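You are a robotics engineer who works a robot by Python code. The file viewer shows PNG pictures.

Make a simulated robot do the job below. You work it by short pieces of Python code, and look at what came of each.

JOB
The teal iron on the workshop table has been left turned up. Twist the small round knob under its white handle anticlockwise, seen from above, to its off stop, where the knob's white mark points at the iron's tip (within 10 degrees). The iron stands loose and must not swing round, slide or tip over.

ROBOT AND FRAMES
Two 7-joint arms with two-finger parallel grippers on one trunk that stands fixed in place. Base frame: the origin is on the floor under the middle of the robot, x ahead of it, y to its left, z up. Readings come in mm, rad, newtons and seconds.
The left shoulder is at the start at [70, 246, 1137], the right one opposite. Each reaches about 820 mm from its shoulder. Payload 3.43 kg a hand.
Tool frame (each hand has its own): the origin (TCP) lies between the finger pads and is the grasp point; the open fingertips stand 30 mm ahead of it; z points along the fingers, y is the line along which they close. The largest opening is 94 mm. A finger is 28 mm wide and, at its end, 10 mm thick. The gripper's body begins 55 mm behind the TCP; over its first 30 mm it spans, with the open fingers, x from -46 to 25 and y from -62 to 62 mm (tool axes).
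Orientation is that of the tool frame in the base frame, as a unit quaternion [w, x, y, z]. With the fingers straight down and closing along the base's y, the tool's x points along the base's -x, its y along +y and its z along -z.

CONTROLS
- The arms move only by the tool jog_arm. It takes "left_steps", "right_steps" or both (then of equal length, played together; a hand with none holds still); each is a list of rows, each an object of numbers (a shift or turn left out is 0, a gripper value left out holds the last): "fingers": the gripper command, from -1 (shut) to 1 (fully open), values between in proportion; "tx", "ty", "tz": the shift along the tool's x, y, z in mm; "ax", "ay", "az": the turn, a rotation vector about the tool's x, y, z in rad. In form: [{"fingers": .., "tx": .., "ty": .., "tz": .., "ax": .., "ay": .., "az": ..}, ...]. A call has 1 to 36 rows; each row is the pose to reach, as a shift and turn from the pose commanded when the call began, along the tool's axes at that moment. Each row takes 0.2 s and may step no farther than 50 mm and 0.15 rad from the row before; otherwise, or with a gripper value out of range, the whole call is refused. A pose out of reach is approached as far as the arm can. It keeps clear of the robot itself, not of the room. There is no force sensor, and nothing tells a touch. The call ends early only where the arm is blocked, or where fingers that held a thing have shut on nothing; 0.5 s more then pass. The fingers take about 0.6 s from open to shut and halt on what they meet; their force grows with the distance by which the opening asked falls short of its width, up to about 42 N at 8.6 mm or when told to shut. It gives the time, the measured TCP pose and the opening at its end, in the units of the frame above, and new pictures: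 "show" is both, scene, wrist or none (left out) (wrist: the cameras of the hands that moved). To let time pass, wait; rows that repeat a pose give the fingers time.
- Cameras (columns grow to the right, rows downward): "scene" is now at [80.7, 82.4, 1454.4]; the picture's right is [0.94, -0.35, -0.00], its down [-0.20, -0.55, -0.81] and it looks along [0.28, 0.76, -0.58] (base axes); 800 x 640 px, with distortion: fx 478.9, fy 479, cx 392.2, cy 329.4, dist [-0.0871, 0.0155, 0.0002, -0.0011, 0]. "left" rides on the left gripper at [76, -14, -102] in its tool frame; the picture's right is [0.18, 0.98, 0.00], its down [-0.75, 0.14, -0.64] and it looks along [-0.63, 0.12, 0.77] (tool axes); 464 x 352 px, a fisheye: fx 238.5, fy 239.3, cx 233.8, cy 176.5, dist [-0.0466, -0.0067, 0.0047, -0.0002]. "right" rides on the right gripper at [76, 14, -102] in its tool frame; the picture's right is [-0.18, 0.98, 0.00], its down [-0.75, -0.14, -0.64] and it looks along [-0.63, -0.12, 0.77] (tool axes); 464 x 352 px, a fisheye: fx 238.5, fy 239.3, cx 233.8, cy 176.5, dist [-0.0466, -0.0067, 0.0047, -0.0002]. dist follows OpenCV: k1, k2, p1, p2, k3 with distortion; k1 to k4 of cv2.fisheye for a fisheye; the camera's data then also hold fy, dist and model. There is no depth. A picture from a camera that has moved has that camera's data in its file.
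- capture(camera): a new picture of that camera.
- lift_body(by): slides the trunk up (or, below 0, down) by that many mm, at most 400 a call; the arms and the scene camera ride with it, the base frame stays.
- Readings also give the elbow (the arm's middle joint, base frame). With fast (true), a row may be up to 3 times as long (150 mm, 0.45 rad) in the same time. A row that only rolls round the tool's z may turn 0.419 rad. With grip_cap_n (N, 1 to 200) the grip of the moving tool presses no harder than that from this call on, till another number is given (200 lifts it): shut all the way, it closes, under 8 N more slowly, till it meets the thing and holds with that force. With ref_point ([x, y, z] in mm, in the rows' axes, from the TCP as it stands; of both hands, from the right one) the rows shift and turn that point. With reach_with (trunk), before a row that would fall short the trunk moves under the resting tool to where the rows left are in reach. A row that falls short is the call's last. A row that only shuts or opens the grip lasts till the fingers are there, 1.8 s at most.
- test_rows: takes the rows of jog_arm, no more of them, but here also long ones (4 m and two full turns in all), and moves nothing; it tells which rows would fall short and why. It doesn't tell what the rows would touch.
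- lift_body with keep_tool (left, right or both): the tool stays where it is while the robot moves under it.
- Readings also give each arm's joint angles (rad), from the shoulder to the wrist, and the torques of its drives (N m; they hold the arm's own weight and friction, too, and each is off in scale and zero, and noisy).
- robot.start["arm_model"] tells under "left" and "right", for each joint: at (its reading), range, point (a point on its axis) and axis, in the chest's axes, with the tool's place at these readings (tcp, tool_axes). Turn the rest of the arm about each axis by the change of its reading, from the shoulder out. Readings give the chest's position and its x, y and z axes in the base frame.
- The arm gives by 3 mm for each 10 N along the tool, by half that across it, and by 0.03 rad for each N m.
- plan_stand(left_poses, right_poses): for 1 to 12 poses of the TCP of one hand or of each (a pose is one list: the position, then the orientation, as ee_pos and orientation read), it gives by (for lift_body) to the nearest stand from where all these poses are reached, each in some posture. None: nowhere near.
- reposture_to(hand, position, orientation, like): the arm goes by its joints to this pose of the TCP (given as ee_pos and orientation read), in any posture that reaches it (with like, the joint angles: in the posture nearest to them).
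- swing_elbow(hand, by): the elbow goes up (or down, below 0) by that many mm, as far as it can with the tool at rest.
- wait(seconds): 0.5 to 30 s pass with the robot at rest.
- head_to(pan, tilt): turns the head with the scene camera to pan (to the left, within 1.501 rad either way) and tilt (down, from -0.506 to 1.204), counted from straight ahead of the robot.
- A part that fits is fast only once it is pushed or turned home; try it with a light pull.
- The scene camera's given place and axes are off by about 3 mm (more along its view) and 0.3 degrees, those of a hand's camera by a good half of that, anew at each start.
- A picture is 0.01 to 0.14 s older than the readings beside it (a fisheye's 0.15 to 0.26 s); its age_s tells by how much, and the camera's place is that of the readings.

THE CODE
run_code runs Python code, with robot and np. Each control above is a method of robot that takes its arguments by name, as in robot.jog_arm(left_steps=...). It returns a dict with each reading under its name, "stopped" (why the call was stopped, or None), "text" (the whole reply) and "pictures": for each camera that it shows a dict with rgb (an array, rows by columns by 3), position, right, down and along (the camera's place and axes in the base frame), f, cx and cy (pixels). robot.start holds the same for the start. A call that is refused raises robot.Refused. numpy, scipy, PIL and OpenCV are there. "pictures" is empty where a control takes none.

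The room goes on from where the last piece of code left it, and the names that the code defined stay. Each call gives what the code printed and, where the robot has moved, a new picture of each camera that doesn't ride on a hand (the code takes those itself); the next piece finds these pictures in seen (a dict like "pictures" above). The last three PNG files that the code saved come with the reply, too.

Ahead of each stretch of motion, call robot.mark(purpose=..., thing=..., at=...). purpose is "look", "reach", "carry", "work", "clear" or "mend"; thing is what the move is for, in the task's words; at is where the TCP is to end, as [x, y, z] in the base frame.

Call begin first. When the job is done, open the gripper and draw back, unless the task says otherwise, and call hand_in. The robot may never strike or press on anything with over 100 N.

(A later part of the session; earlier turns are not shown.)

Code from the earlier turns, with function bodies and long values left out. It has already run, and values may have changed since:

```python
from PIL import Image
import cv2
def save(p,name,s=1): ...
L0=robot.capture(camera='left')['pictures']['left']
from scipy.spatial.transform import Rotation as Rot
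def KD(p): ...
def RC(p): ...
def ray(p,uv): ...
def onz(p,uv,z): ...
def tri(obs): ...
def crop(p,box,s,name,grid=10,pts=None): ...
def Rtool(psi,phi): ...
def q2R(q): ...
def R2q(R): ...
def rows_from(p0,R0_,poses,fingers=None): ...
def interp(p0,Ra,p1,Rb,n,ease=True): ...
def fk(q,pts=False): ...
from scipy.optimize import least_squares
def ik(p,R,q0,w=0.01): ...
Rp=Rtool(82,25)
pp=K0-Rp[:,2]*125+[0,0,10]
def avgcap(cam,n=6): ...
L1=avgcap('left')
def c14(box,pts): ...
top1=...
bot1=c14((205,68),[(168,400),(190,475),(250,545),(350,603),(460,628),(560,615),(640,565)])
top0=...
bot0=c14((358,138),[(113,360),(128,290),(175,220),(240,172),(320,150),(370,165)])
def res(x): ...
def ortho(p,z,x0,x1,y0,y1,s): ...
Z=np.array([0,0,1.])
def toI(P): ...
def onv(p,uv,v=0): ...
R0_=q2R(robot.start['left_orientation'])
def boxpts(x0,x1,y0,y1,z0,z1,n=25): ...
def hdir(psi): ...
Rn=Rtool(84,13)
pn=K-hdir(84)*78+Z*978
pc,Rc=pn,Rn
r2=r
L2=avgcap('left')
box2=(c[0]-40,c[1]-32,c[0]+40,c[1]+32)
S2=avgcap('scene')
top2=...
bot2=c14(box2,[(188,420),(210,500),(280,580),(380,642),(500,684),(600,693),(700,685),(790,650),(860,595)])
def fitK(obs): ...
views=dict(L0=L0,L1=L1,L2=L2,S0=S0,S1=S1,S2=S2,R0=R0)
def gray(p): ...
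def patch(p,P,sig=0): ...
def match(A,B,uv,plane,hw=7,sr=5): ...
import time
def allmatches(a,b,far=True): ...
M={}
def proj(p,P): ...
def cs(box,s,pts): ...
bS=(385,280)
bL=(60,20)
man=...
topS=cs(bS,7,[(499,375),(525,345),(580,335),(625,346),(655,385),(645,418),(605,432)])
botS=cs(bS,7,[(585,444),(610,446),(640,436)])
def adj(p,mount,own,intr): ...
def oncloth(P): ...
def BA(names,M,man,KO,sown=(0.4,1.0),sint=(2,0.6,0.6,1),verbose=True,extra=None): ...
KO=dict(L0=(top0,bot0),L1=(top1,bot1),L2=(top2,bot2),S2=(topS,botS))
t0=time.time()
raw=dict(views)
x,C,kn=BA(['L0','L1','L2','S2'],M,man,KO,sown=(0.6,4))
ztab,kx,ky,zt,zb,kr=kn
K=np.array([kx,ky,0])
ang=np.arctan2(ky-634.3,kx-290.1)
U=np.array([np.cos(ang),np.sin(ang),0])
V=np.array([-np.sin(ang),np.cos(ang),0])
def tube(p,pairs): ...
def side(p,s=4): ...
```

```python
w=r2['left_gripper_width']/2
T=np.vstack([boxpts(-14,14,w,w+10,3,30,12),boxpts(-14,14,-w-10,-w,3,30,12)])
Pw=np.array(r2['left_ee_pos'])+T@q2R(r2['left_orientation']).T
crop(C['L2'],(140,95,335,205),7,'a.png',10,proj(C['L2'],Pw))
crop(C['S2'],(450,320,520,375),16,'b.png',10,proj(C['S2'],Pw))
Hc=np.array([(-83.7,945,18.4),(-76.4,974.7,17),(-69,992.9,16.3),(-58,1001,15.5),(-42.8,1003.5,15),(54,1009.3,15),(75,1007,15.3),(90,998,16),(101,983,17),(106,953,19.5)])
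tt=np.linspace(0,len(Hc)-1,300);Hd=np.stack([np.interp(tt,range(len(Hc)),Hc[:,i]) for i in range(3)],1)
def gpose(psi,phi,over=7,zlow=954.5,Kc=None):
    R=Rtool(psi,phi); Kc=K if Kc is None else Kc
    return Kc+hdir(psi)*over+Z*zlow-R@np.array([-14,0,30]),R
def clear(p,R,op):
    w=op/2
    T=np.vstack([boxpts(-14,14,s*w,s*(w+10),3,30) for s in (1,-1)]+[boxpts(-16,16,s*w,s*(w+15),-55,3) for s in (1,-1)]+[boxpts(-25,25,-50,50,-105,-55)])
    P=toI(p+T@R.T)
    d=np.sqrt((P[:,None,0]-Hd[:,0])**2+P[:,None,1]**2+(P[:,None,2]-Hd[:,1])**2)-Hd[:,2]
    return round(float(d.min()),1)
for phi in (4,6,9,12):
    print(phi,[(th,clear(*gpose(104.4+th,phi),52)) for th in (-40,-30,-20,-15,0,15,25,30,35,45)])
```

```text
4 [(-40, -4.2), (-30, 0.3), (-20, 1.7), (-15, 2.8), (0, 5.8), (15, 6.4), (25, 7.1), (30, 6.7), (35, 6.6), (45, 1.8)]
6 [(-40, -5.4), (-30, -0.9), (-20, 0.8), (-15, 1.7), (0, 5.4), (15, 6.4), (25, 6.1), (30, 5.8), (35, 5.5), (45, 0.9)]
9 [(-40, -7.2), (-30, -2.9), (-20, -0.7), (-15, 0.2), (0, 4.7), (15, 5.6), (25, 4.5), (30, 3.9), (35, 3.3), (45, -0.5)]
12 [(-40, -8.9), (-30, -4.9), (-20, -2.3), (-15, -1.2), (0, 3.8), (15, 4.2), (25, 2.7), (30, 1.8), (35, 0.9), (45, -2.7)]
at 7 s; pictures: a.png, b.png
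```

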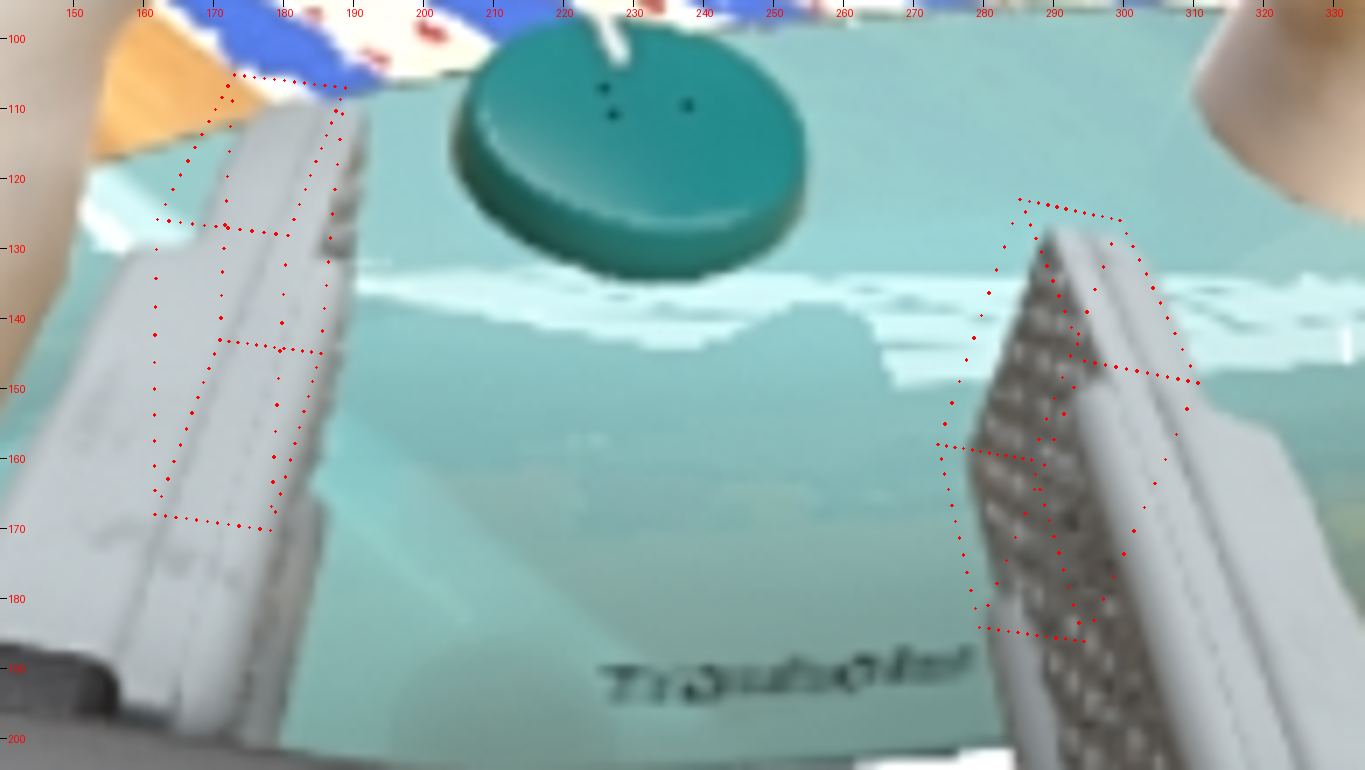

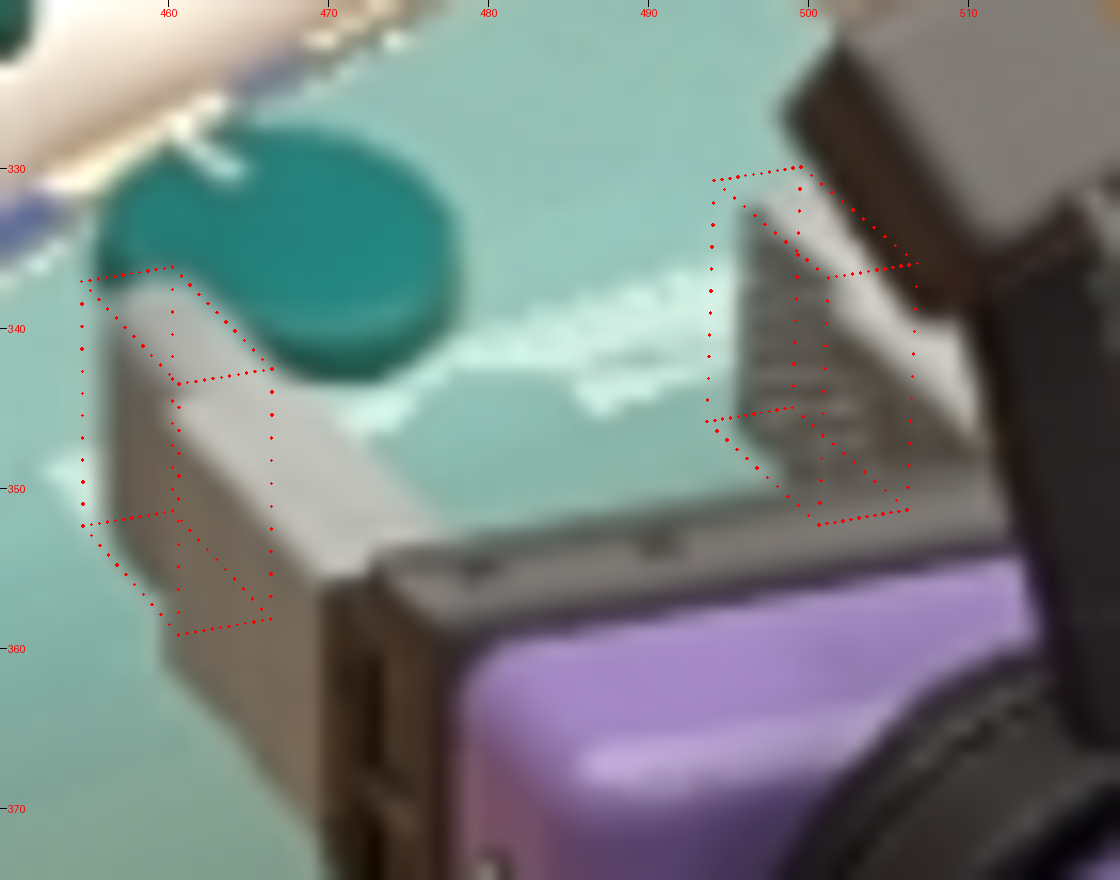

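```python
fo=[('L2',(1,-w),cs((140,95),7,[(367,105)])[0]),('L2',(1,w),cs((140,95),7,[(1044,229)])[0]),('L2',(-1,w),cs((140,95),7,[(967,460)])[0]),
    ('S2',(1,w),cs((450,320),16,[(745,197)])[0]),('S2',(-1,w),cs((450,320),16,[(735,420)])[0]),('S2',(1,-w-9),cs((450,320),16,[(105,290)])[0]),('S2',(-1,-w-9),cs((450,320),16,[(108,522)])[0])]
def rf(x): return np.r_[np.concatenate([proj(C[n],pc+Rc@(np.array([s*x[3],y,30])+x[:3]))-uv for n,(s,y),uv in fo])/0.5,x[:3]/3]
s=least_squares(rf,[0,0,0,14]);print(s.x.round(2),s.fun.round(1),np.sqrt(np.diag(np.linalg.inv(s.jac.T@s.jac))).round(2))
off=s.x[:3];hwid=s.x[3]
def gp(th,phi=5,over=8,zlow=954.5):
    R=Rtool(104.4+th,phi)
    return K+hdir(104.4+th)*over+Z*zlow-R@(np.array([-hwid,0,30])+off),R
pg,Rg=gp(-9);print(pg)
n=9;path=[]
for i in range(1,n+1):
    s_=i/n; e=0.4*s_+0.6*(1-np.cos(np.pi*s_))/2; a=min(1,e/0.6); a=a*(2-a)*0.5+0.5*a
    R=Rtool(84+(95.4-84)*a,13+(5-13)*a)
    d=pg-pc; al=hdir(95.4)*(d@hdir(95.4))
    path.append((pc+al*e+(d-al)*a,R))
ops=[57,54,50]+[50]*6
for (p,R),o in zip(path,ops):
    pa=p+R@off; kt=R.T@(K+Z*957-pa)
    print(p.round(1),clear(pa,R,o+4),'low',(pa+R@[-hwid,0,30])[2].round(1),'knob in tool',kt.round(1))
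print([clear(gp(t)[0]+gp(t)[1]@off,gp(t)[1],50) for t in (-9,0,20,38,41)])
print(robot.test_rows(left_steps=rows_from(pc,Rc,path+[gp(t) for t in (0,10,20,30,40)]))['text'])
```

```text
[ 0.58  1.29 -1.71 13.32] [-0.1  1.3  0.2 -1.3 -1.  -0.7 -0.3 -0.4 -0.   0.4  1.7  0.2  1.3  0.3
  0.2  0.4 -0.6] [0.44 0.24 0.73 0.21]
[440.34456482 653.63282447 969.65484519]
[436.5 607.6 976.7] 11.8 low 958.5 knob in tool [-6.6 -2.8 69.6]
[438.1 612.4 975. ] 10.9 low 957.5 knob in tool [-7.7 -1.5 64.3]
[439.8 618.7 973. ] 9.9 low 956.4 knob in tool [-8.7 -0.5 57.5]
[441.2 625.7 971.2] 8.3 low 955.4 knob in tool [-9.4  0.  50. ]
[442.1 633.1 969.8] 7.3 low 954.6 knob in tool [-9.8  0.  42.4]
[441.6 639.9 969.7] 6.7 low 954.5 knob in tool [-10.3  -0.   35.5]
[441.1 645.9 969.7] 6.2 low 954.5 knob in tool [-10.9  -0.   29.5]
[440.6 650.6 969.7] 5.8 low 954.5 knob in tool [-11.3  -0.   24.8]
[440.3 653.6 969.7] 4.4 low 954.5 knob in tool [-11.5   0.   21.8]
[4.9, 6.2, 7.3, 6.6, 6.1]
every row is in reach
at 7 s; pictures: scene
```

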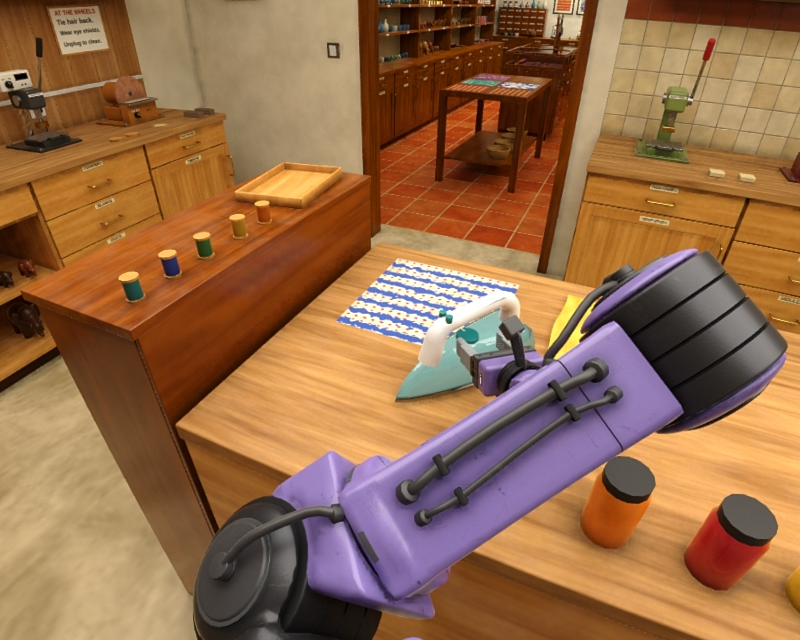

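```python
path=[(p+Z*min(1,(i+1)/3),R) for i,(p,R) in enumerate(path)]
def fg(o): return 2*o/94-1
robot.mark(purpose='reach',thing='knob of the iron',at=path[-1][0].round().tolist())
r=robot.jog_arm(left_steps=rows_from(pc,Rc,path,[fg(o) for o in ops])); print(r['text']); pc,Rc=path[-1]; r3=r; print(pc,np.round(R2q(Rc),3))
L3=avgcap('left');S3=avgcap('scene');views.update(L3=L3,S3=S3)
save(L3,'l.png',2)
crop(L3,(170,95,320,205),8,'b.png',10)
crop(S3,(385,280,545,410),7,'a.png')
```

```text
time_s: 8.8
left_ee_pos: [441.0, 654.3, 971.9]
left_orientation: [-0.5, 0.496, 0.545, 0.455]
left_gripper_width: 50.2
left_joint angles: [2.002, 0.026, -0.618, 1.639, -1.215, -1.066, -0.126]
left_joint torques: [13.14, -1.24, -4.3, -2.89, -0.13, -0.29, -0.03]
left_elbow: [341.0, 272.8, 1235.7]
right_ee_pos: [424.5, 18.2, 1200.1]
right_orientation: [0.0, 0.0, 1.0, 0.0]
right_gripper_width: 94.2
right_joint angles: [2.553, 0.15, 1.126, 1.442, 1.951, 1.883, -2.698]
right_joint torques: [12.63, 2.96, 5.53, -7.13, -0.03, 0.07, -0.03]
right_elbow: [243.0, -263.4, 1370.8]
left joints allow a turn about the tool's z of: [2.967, -4.014]
trunk travel left (down, up): [-717.0, 123.0]
chest position: [1.1, 0.4, 1137.5]
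chest axes: [[1.0, 0.0001, 0.0001], [-0.0001, 1.0, 0.0001], [-0.0001, -0.0001, 1.0]]
head pan, tilt: [1.215, 0.625]
[440.34456482 653.63282447 970.65484519] [-0.5    0.496  0.545  0.455]
at 9 s; pictures: scene, l.png, b.png, a.png
```

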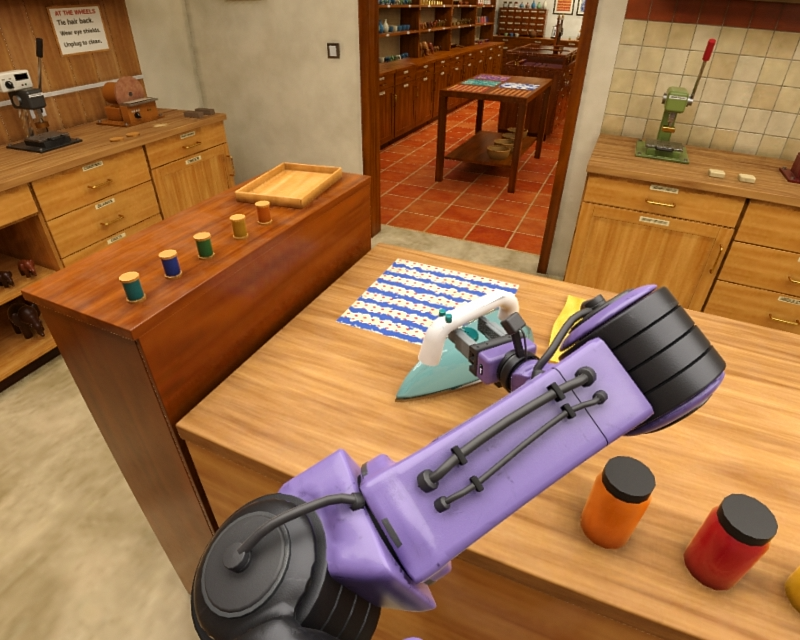

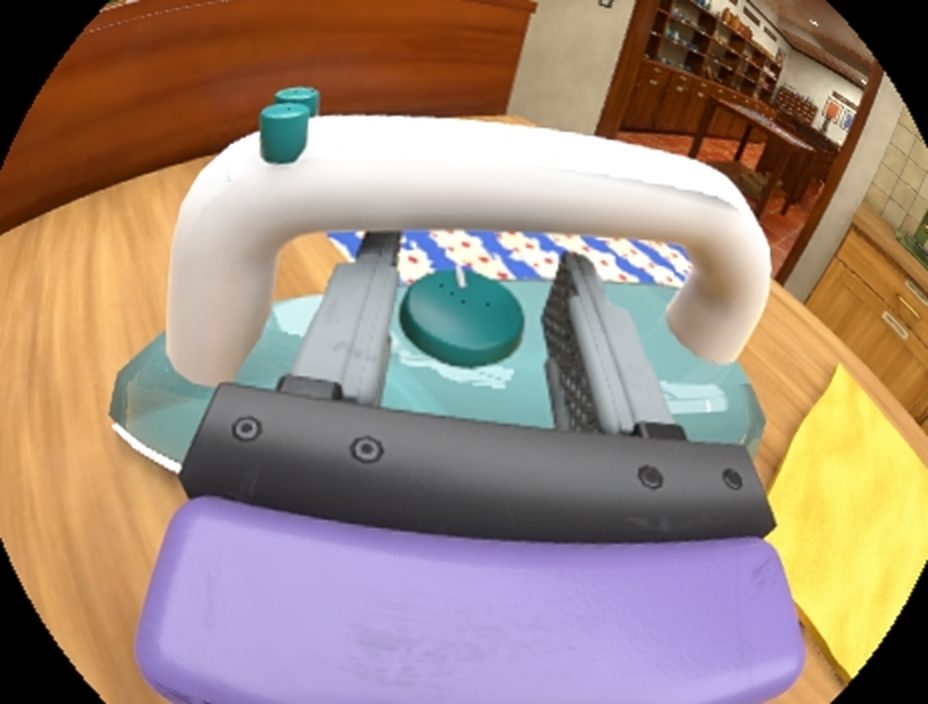

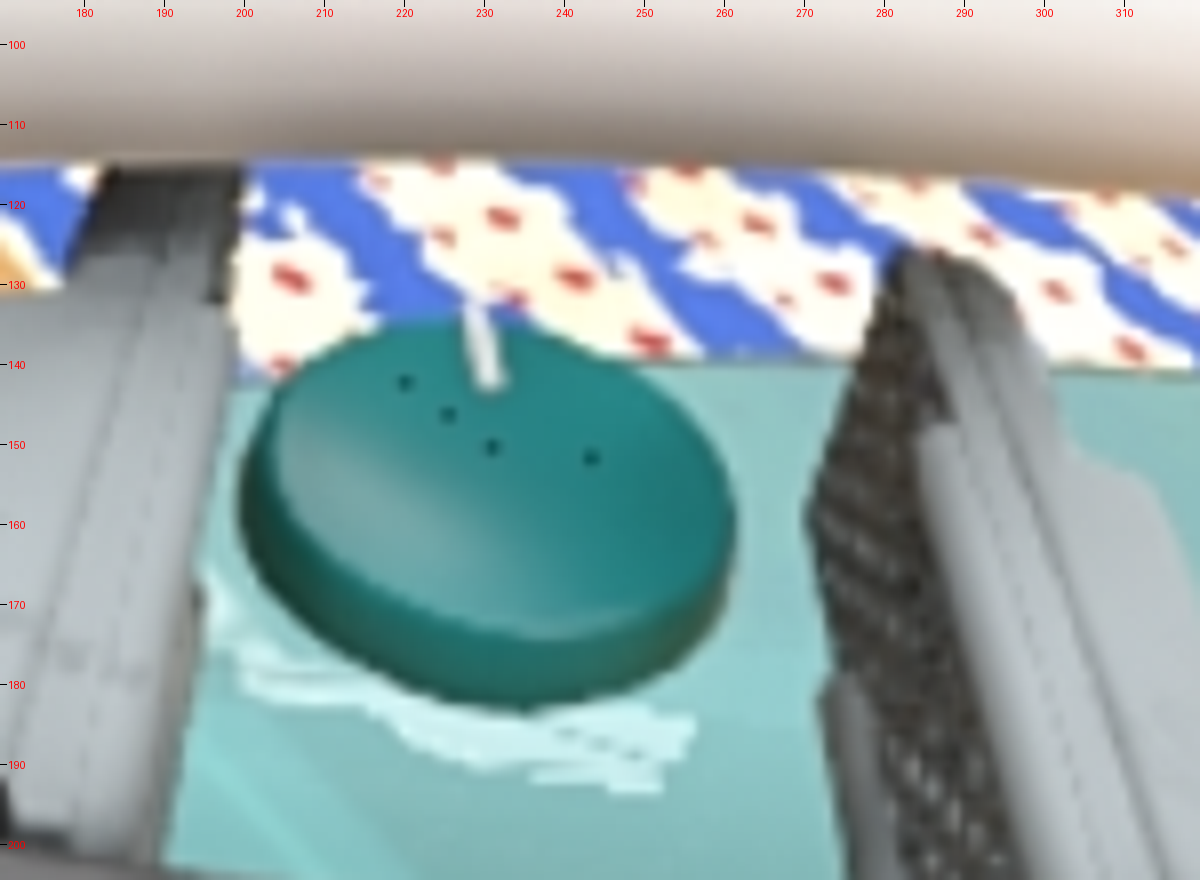

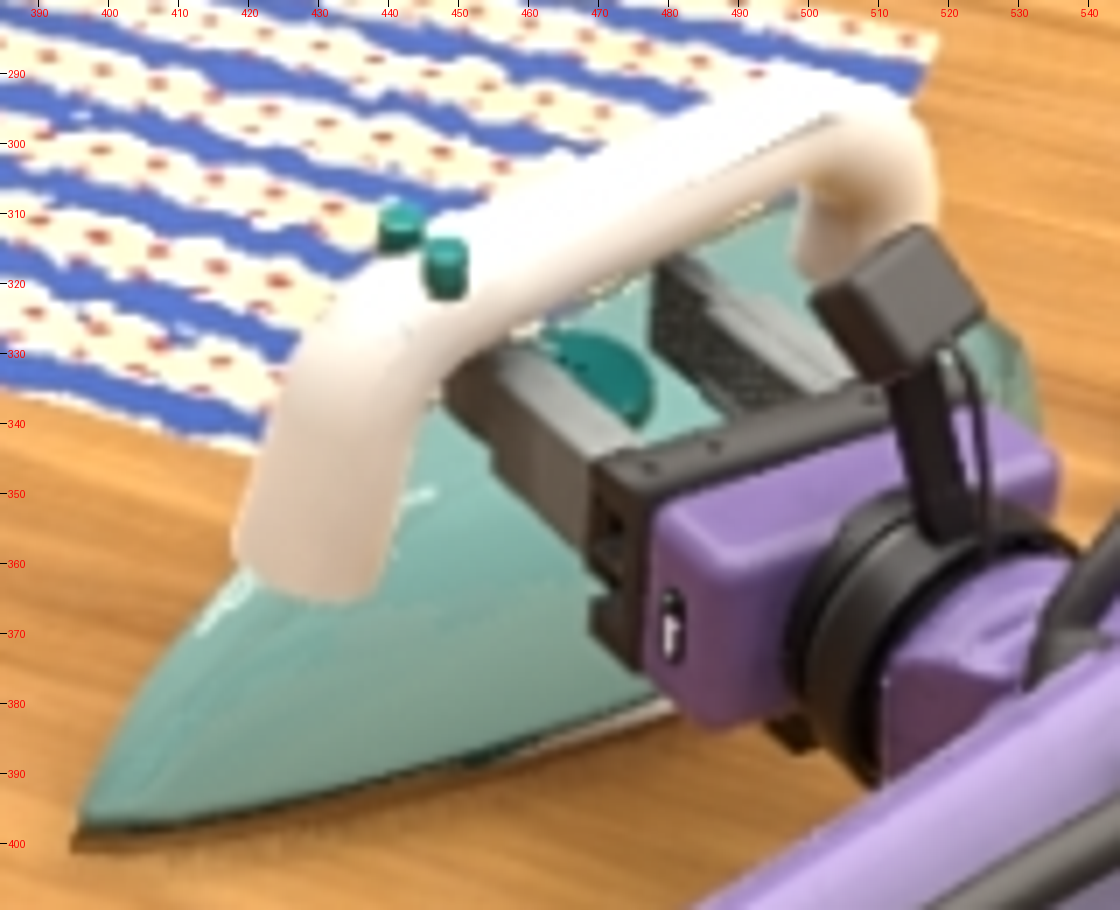

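```python
def shift(A,B,c,hw=7):
    a=A['rgb'].astype(np.float32);b=B['rgb'].astype(np.float32)
    a=cv2.GaussianBlur(a,(0,0),0.8);b=cv2.GaussianBlur(b,(0,0),0.8)
    g=np.arange(-hw,hw+1.);X,Y=np.meshgrid(g+c[0],g+c[1])
    from scipy.ndimage import map_coordinates as mc
    def get(im,d): return np.concatenate([mc(im[...,k],[Y+d[1],X+d[0]],order=1).ravel() for k in range(3)])
    t=get(a,(0,0))
    return least_squares(lambda d:get(b,d)*d[2]-t,[0.01,0.01,1],diff_step=None).x[:2].round(2)
feat=dict(cloth=(370,305),cloth2=(420,290),tip=(398,397),btn=(445,315),post=(428,362),rear=(514,297),sole=(450,388),rearin=(498,307))
for k,c in feat.items(): print(k,shift(S2,S3,c))
print('per mm u,v,z',[(proj(S2,K+Z*960+d)-proj(S2,K+Z*960)).round(2) for d in (U,V,Z)])
qs=[robot.start['left_joint angles'],[2.574,-0.133,-0.49,2.149,-1.454,-0.74,-0.318],r2['left_joint angles'],r3['left_joint angles']]
ts=[robot.start['left_joint torques'],[10.56,-2.93,-3.29,-3.93,-0.3,-0.71,-0.1],r2['left_joint torques'],r3['left_joint torques']]
for q,t in zip(qs,ts):
    q=np.array(q);J=np.array([(fk(q+np.eye(7)[i]*1e-5)[0]-fk(q)[0])/1e-5 for i in range(7)])
    print('dz/dq',J[:,2].round(),t,'fk',fk(q)[0].round(1))
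print((Rc.T@(L3['position']-pc)).round(2),(Rn.T@(L2['position']-pn)).round(2),(Rp.T@(L1['position']-pp)).round(2))
for p,R in ((L0,R0_),(L1,Rp),(L2,Rn),(L3,Rc)): print(Rot.from_matrix((R0_.T@RC(L0)).T@R.T@RC(p)).as_rotvec().round(4)*1000)
M['L3','S2']=allmatches('L3','S2');M['L3','L2']=allmatches('L3','L2');print(len(M['L3','S2']),len(M['L3','L2']))
crop(L3,(40,30,400,250),4,'b.png')
```

```text
cloth [0.01 0.02]
cloth2 [0.   0.05]
tip [-0.   -0.47]
btn [-0.32 -0.39]
post [-0.03  0.05]
rear [-0.17 -0.  ]
sole [-0.03 -0.89]
rearin [-0.38 -0.38]
per mm u,v,z [array([ 0.42, -0.19]), array([-0.38, -0.27]), array([ 0.05, -0.46])]
dz/dq [ 308. -191.  -83. -303.   -0.    0.   -0.] [8.26, -3.11, -1.88, -6.34, 0.02, -0.09, -0.11] fk [ 377.2  441.9 1104. ]
dz/dq [ 348. -257. -209. -260.  -50. -142.    0.] [10.56, -2.93, -3.29, -3.93, -0.3, -0.71, -0.1] fk [ 417.6  551.9 1030. ]
dz/dq [ 365. -207. -326. -188.  -27. -160.    0.] [12.8, -2.57, -4.77, -2.78, -0.16, -0.94, -0.09] fk [433.9 605.2 979.1]
dz/dq [ 371. -170. -361. -180.  -60. -163.    0.] [13.14, -1.24, -4.3, -2.89, -0.13, -0.29, -0.03] fk [439.9 654.5 972.3]
[  78.85  -14.04 -103.2 ] [  77.03  -14.5  -102.45] [  77.49  -14.   -103.28]
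[-0.  0.  0.]
[-1.1  1.8 -0. ]
[ 1.3  0.2 -1.7]
[ 1.7  1.7 -0.6]
21 59
at 9 s; pictures: b.png
```

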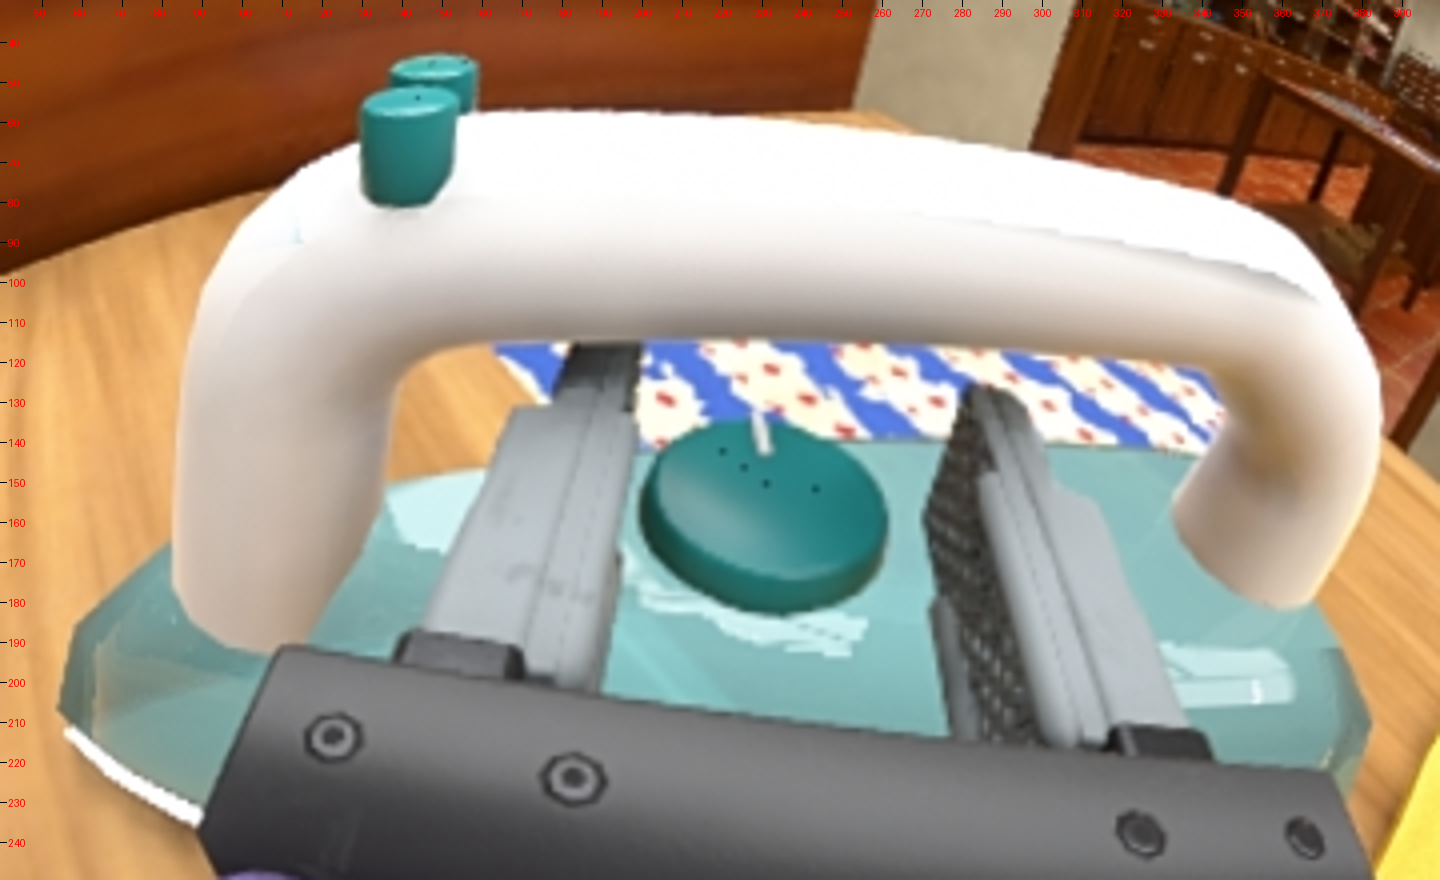

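```python
b3=(170,95)
top3=cs(b3,8,[(275,400),(310,360),(380,325),(450,317),(540,325),(620,360),(690,415),(730,480),(733,545),(700,600),(640,628),(550,640),(460,622),(370,578),(305,515),(273,450)])
bot3=cs(b3,8,[(238,490),(250,560),(300,630),(380,680),(460,707),(530,712),(600,702),(680,665),(722,612)])
man3={k:dict(v) for k,v in man.items()}
man3['mark']['L3']=cs(b3,8,[(491,389)])[0]
man3['btnN']['L3']=cs((40,30),4,[(410,101)])[0];man3['btnF']['L3']=cs((40,30),4,[(435,67)])[0];man3['tip']['L3']=cs((40,30),4,[(62,728)])[0]
KO3=dict(KO);KO3['L3']=(top3,bot3)
# the iron's displacement is modelled as an opposite displacement of the camera
for dv in (0.8,1.6):
    q=dict(L3);Rz=Rot.from_rotvec([0,0,-dv/200]).as_matrix();c0=K-200*U
    q['position']=c0+Rz@(L3['position']-c0)
    for k in ('right','down','along'): q[k]=Rz@L3[k]
    views['L3']=q
    M_={k:v for k,v in M.items() if 'L3' not in k}
    x3,C3,kn3=BA(['L0','L1','L2','L3','S2'],M_,man3,KO3,sown=(0.7,4),verbose=dv>1)
views['L3']=L3
```

```text
cost 132.1 table,knob [880.4 438.6 671.9 962.7 954.4  19.4] +- [1.9 1.2 1.6 1.6 1.7 0.2]
mountL [-1.8  0.8 -1.5 -1.9  0.8  0.5] [0.8 0.5 1.6 2.1 2.2 2.4] mountS [-0.2 -0.5 -0.4  3.5 -1.9 -2.2] intr [ 0.19 -0.22 -0.15 -0.09 -0.37  0.1   0.09 -0.06]
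[[-0.   0.1  0.1  1.6  0.6  3. ]
 [-0.2 -0.3 -0.2  1.5  0.3 -4.3]
 [ 0.  -0.4  0.1 -3.1 -0.2  3. ]
 [-0.1  0.8 -0.1 -3.4  0.8 -0.7]
 [-0.  -0.  -0.   0.  -0.  -0. ]]
{'L1L2f': 0.35, 'L0L1t': 0.18, 'L0L1f': 0.5, 'L0L2f': 0.78, 'L1S2t': 0.16, 'L1S2f': 0.24, 'L2S2t': 0.33, 'L2S2f': 0.54, 'L0S2t': 0.13, 'L0S2f': 0.31, 'mark': 0.32, 'btnN': 0.24, 'btnF': 0.39, 'tip': 0.15, 'logoF': 0.16, 'KL0': 0.21, 'KL1': 0.33, 'KL2': 0.58, 'KS2': 0.42, 'KL3': 0.6}
mark [436.5 677.8 964.9]
btnN [ 387.6  650.4 1025.3]
btnF [ 383.5  666.4 1025.2]
tip [289.4 633.5 888.9]
logoF [439.9 625.1 918.5]
cost 130.6 table,knob [880.1 438.8 671.9 962.4 954.1  19.4] +- [1.9 1.2 1.6 1.6 1.7 0.2]
at 9 s; pictures: none, as the robot has not moved
```

```python
Rm=R0_.T@RC(L0);u_,_,vt=np.linalg.svd(Rm);Rm=u_@vt@Rot.from_rotvec(x3[3:6]/1000).as_matrix()
def toolcam(pos):
    q=dict(C3['L3']);q['position']=np.array(pos,float);q['right'],q['down'],q['along']=Rm.T;return q
fo=[((1,-30.5),cs((140,95),7,[(367,105)])[0]),((1,30.5),cs((140,95),7,[(1044,229)])[0]),((-1,30.5),cs((140,95),7,[(967,460)])[0]),
    ((1,25.1),cs(b3,8,[(888,246)])[0]),((-1,25.1),cs(b3,8,[(805,510)])[0]),((1,-47),cs((100,30),5,[(333,386)])[0]),((1,47),cs((100,30),5,[(1063,511)])[0]),((-1,47),cs((100,30),5,[(998,675)])[0])]
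def rf(x): return np.r_[np.concatenate([proj(toolcam(x[:3]),[s*x[3],y,30])-uv for (s,y),uv in fo])/0.5,(x[:3]-[76,-14,-102])/3]
s=least_squares(rf,[76,-14,-102,13.5]);print(s.x.round(2),s.fun.round(1)); TC=toolcam(s.x[:3])
def intool(P,cam): return TC['position']+Rm@(RC(cam).T@(np.array(P)-cam['position']))
kt=intool([kn3[1],kn3[2],kn3[3]],C3['L3']);kb=intool([kn3[1],kn3[2],kn3[4]],C3['L3']);print('knob top, bottom in tool',kt.round(1),kb.round(1))
def ony(uv,y): d=ray(TC,uv); return TC['position']+d*((y-TC['position'][1])/d[...,1])[...,None]
print('right finger lower edge',ony(cs(b3,8,[(805,510),(833,670),(820,695),(846,870)]),25.1).round(1))
print('upper',ony(cs(b3,8,[(888,246),(953,420),(917,430),(1030,870)]),25.1).round(1))
```

```text
[  75.1   -16.78 -101.06   13.33] [ 0.3  1.2  0.7 -1.  -0.7 -0.3  1.  -0.4 -0.6  1.2 -0.5  0.5 -0.   0.2
 -0.2 -1.5 -0.3 -0.9  0.3]
knob top, bottom in tool [-9.5 -1.3 25.1] [-17.8  -1.4  25.8]
right finger lower edge [[-12.7  25.1  29.8]
 [-13.5  25.1   9.9]
 [-16.8  25.1  10.6]
 [-17.7  25.1  -7.5]]
upper [[ 12.7  25.1  30.8]
 [ 13.2  25.1   4.9]
 [  8.4  25.1  10.8]
 [  7.   25.1 -30.7]]
at 9 s; pictures: none, as the robot has not moved
```

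```python
cp=robot.capture(camera='left');print(cp.keys(), cp.get('left_joint torques'))
def feats(q):
    def zz(q):
        p,R,P=fk(q,1); return np.array([P[3][2],P[4][2],P[5][2],p[2]])/1000
    q=np.array(q); return np.array([(zz(q+np.eye(7)[i]*1e-5)-zz(q))/1e-5 for i in range(7)])
A=np.vstack([np.c_[feats(q),np.eye(7)] for q in qs[:3]]);b=np.concatenate(ts[:3]);wt=1/np.array([.3,.3,.3,.3,.07,.07,.07]);W=np.tile(wt,3)
m=np.linalg.lstsq(np.vstack([A*W[:,None],np.c_[np.zeros((7,4)),np.diag(wt)/1.5],np.c_[np.eye(4)/20,np.zeros((4,7))]]),np.r_[b*W,np.zeros(11)],rcond=None)[0]
print(m.round(2),(A@m-b).reshape(3,7).round(2))
def force(rr,pt=(-13,0,25)):
    q=np.array(rr['left_joint angles']);d=np.array(rr['left_joint torques'])-np.c_[feats(q),np.eye(7)]@m
    f=lambda q:(lambda p,R:p+R@np.array(pt))(*fk(q))/1000
    J=np.array([(f(q+np.eye(7)[i]*1e-5)-f(q))/1e-5 for i in range(7)])
    F=np.linalg.lstsq(-J*wt[:,None],d*wt,rcond=None)[0]
    return d.round(2),F.round(1),(d+J@F).round(2)
for pt in ((-13,0,25),(-13,30,25),(-13,-30,25),(-46,0,-70)): print(pt,force(r3,pt))
a=S2['rgb'][280:410,385:545].astype(int);b_=S3['rgb'][280:410,385:545].astype(int)
Image.fromarray(np.clip(128+(b_-a)*2,0,255).astype(np.uint8)).resize((1120,910),Image.NEAREST).save('a.png')
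```

```text
dict_keys(['stopped', 'text', 'taken', 'pictures']) None
[ 1.758e+01  5.590e+00  1.344e+01  5.290e+00  5.000e-02  1.000e-02
 -8.000e-02  1.300e-01 -1.000e-02 -4.000e-02 -9.000e-02] [[-0.09 -0.36 -0.06  0.21 -0.03  0.05  0.02]
 [ 0.15  0.28  0.12 -0.17  0.03 -0.08  0.01]
 [-0.09  0.08 -0.03 -0.1   0.01  0.05  0.  ]]
(-13, 0, 25) (array([-0.72,  1.28,  0.9 ,  0.24,  0.2 ,  0.61,  0.06]), array([-0.3, -1.9,  3.4]), array([ 0.5 ,  0.26,  0.14, -0.23,  0.05,  0.02,  0.05]))
(-13, 30, 25) (array([-0.72,  1.28,  0.9 ,  0.24,  0.2 ,  0.61,  0.06]), array([-0.4, -2. ,  3.5]), array([ 0.59,  0.23,  0.15, -0.28,  0.09,  0.06,  0.15]))
(-13, -30, 25) (array([-0.72,  1.28,  0.9 ,  0.24,  0.2 ,  0.61,  0.06]), array([-0.1, -1.8,  3.3]), array([ 0.36,  0.3 ,  0.2 , -0.18,  0.02,  0.  , -0.04]))
(-46, 0, -70) (array([-0.72,  1.28,  0.9 ,  0.24,  0.2 ,  0.61,  0.06]), array([-1.3, -1.9,  5.1]), array([ 0.94,  0.47, -0.14, -0.03,  0.13,  0.14, -0.01]))
at 9 s; pictures: a.png
```

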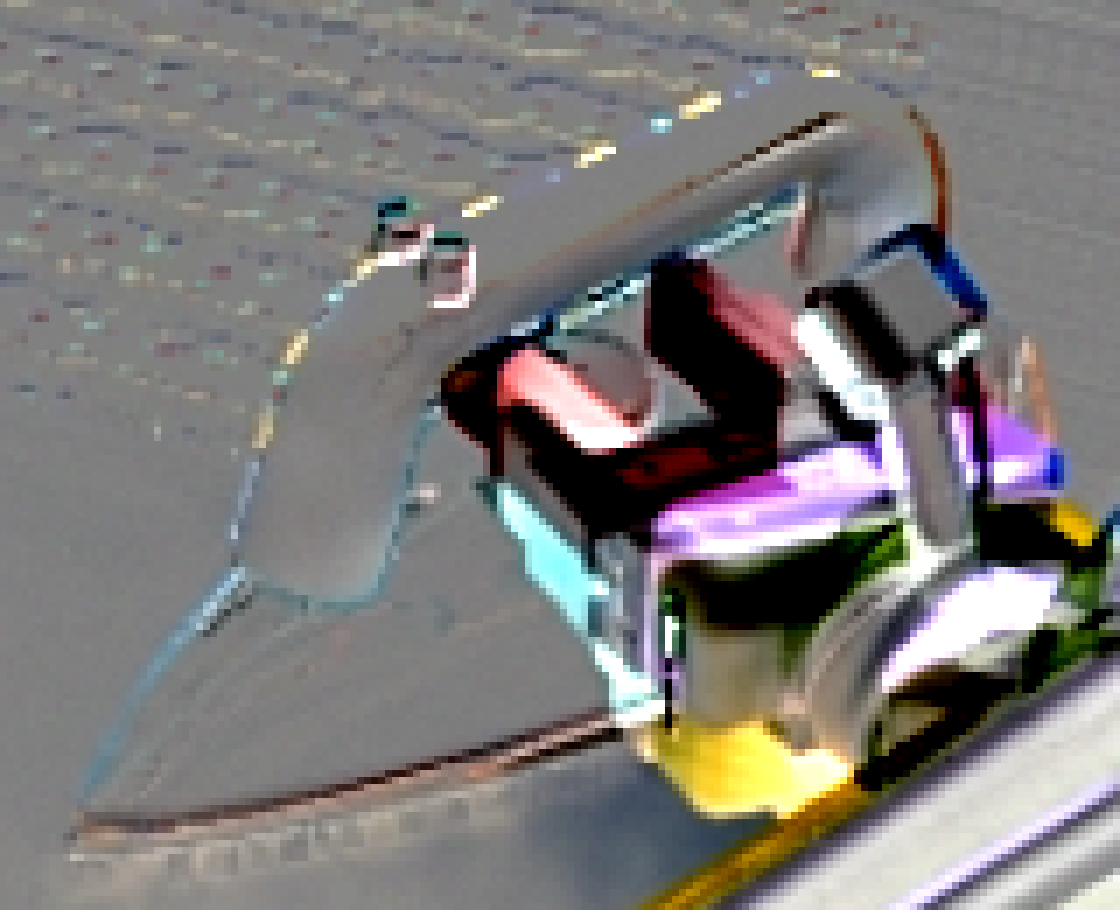

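```python
p1=pc+Z*2.0; p2=p1+Rc[:,1]*-1.5+hdir(95.4)*1.0
robot.mark(purpose='reach',thing='knob of the iron',at=p2.round().tolist())
r=robot.jog_arm(left_steps=rows_from(pc,Rc,[(p1+(p2-p1)*0.2,Rc),(p2,Rc)])); pc=p2; r4=r
print(pc,r['left_ee_pos'],r['left_joint torques'],force(r))
L4=avgcap('left');S4=avgcap('scene')
print((Rc.T@(L4['position']-pc)).round(2),(Rc.T@(L4['position']-L3['position'])).round(2))
print('knob shift px',shift(L3,L4,(230,160),26),'bg',shift(L3,L4,(370,60),20))
for k,c in feat.items(): print(k,shift(S3,S4,c))
crop(L4,(170,95,320,205),8,'b.png',10)
```

```text
[438.75711356 654.48722396 972.65484519] [438.3, 654.5, 973.9] [14.87, -2.83, -5.16, -2.87, -0.32, -0.79, -0.07] (array([ 1.06, -0.28,  0.05,  0.26,  0.  ,  0.11,  0.02]), array([-0.2,  0.8, -0.1]), array([ 0.99,  0.01, -0.19,  0.34,  0.02,  0.1 ,  0.02]))
[  78.4   -14.99 -101.41] [ 1.63 -2.45  2.61]
knob shift px [1.25 2.78] bg [-0.1  -0.73]
cloth [-0.   -0.05]
cloth2 [ 0.   -0.08]
tip [-0.02 -0.03]
btn [-0.06 -0.02]
post [0.01 0.01]
rear [-0.   -0.06]
sole [0.01 0.01]
rearin [-0.    0.01]
at 10 s; pictures: scene, b.png
```

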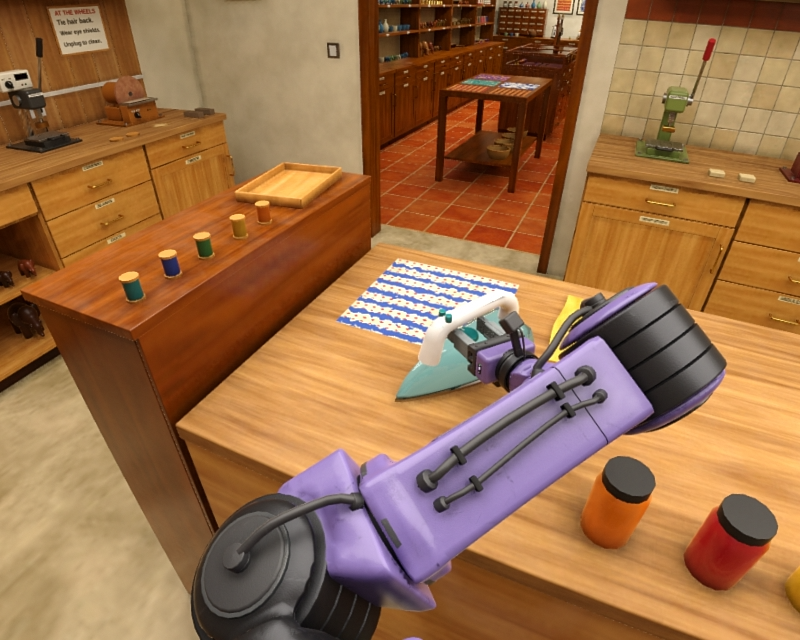

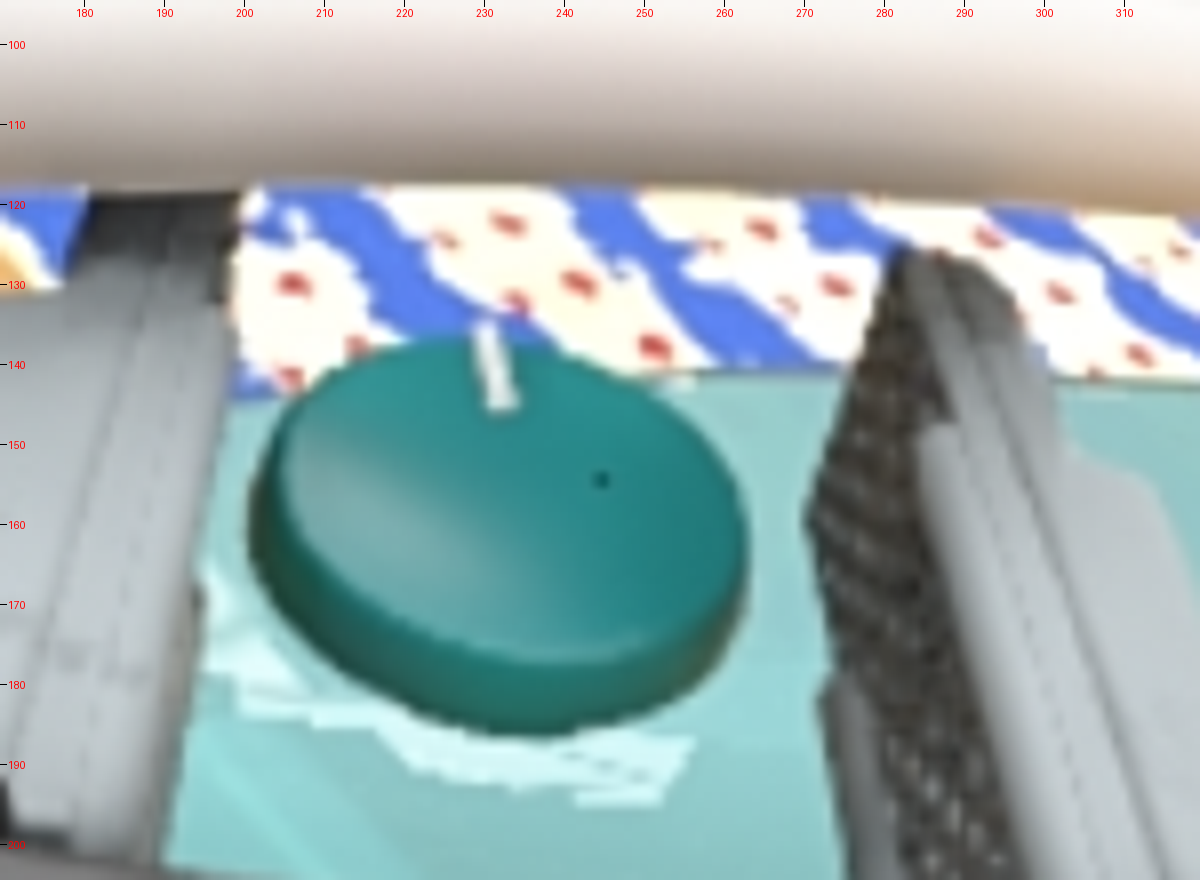

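```python
robot.mark(purpose='reach',thing='knob of the iron',at=pc.round().tolist())
r=robot.jog_arm(left_steps=[{'fingers':-1}],grip_cap_n=7); r5=r
print(r['stopped'],r['left_gripper_width'],r['left_ee_pos'],force(r))
L5=avgcap('left');S5=avgcap('scene')
print('knob shift px',shift(L4,L5,(232,160),22),'bg',shift(L4,L5,(370,60),20))
for k,c in feat.items(): print(k,shift(S4,S5,c))
crop(L5,(170,95,320,205),8,'b.png',10)
```

```text
None 40.4 [439.2, 653.7, 973.9] (array([ 0.5 ,  0.48,  0.27,  0.05,  0.06,  0.09, -0.03]), array([ 0.1, -0.1,  0.4]), array([ 0.67,  0.32,  0.19, -0.07,  0.03,  0.03, -0.03]))
knob shift px [ 1.06 -0.06] bg [0.1  0.04]
cloth [-0.    0.03]
cloth2 [-0.    0.03]
tip [-0.02  0.05]
btn [-0.02  0.03]
post [0.01 0.01]
rear [-0.    0.04]
sole [0.01 0.01]
rearin [0.01 0.01]
at 11 s; pictures: scene, b.png
```

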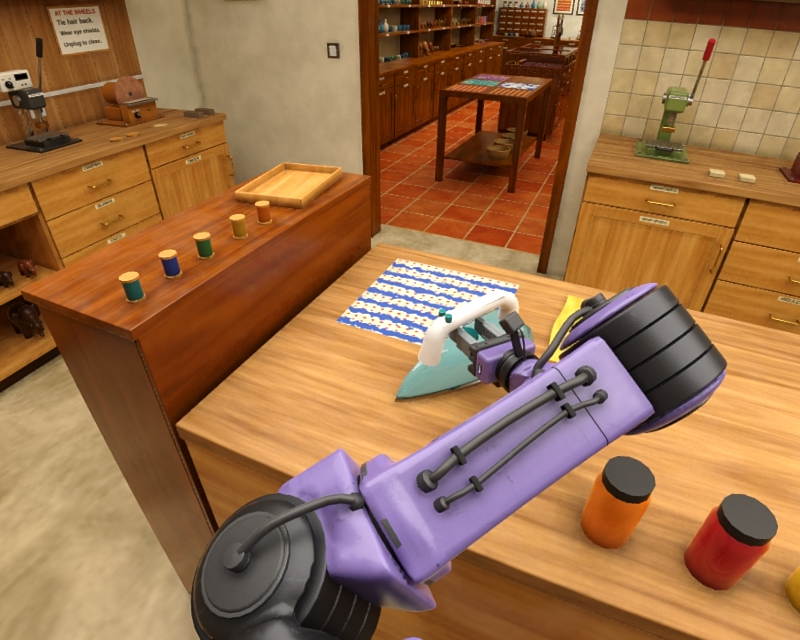

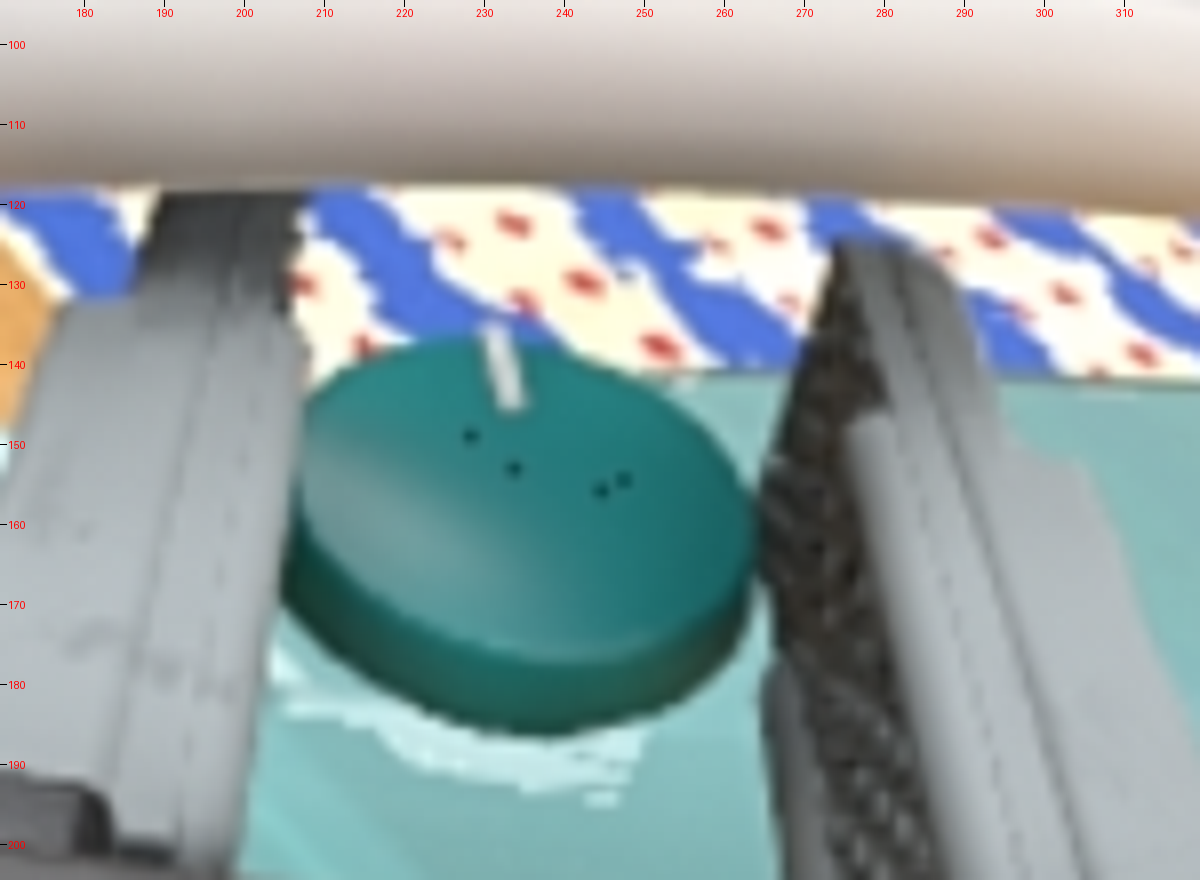

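```python
piv=pc+Rc@np.array([-11,0.5,23.5]);pg,Rg=pc.copy(),Rc.copy();print(piv)
def turned(a,pv=None):
    pv=piv if pv is None else pv
    Rz=Rot.from_rotvec([0,0,np.radians(a)]).as_matrix(); return pv+Rz@(pg-piv),Rz@Rg
path=[turned(a) for a in (1.5,3.7,6)]
robot.mark(purpose='work',thing='knob of the iron',at=turned(46)[0].round().tolist())
r=robot.jog_arm(left_steps=rows_from(pc,Rc,path)); pc,Rc=path[-1]
print(r['stopped'],r['left_gripper_width'],pc.round(1),r['left_ee_pos'],force(r))
L6=avgcap('left');S6=avgcap('scene')
for k,c in feat.items(): print(k,shift(S5,S6,c))
crop(L6,(170,95,320,205),8,'b.png',10);crop(S6,(385,280,545,410),7,'a.png')
```

```text
[437.14198765 676.8864982  959.64854356]
None 40.4 [441.1 654.8 972.7] [440.5, 653.9, 973.4] (array([-0.29,  1.07, -0.02,  0.14,  0.25,  0.03, -0.01]), array([ 1.2, -0.7,  0.7]), array([ 0.17,  0.3 ,  0.18, -0.47,  0.05, -0.02,  0.  ]))
cloth [-0.11  0.01]
cloth2 [-0.1 -0. ]
tip [-0.15 -0.05]
btn [-0.23 -0.03]
post [0.01 0.01]
rear [-0.11  0.  ]
sole [-0.02 -0.06]
rearin [-0.24  0.  ]
at 12 s; pictures: scene, b.png, a.png
```

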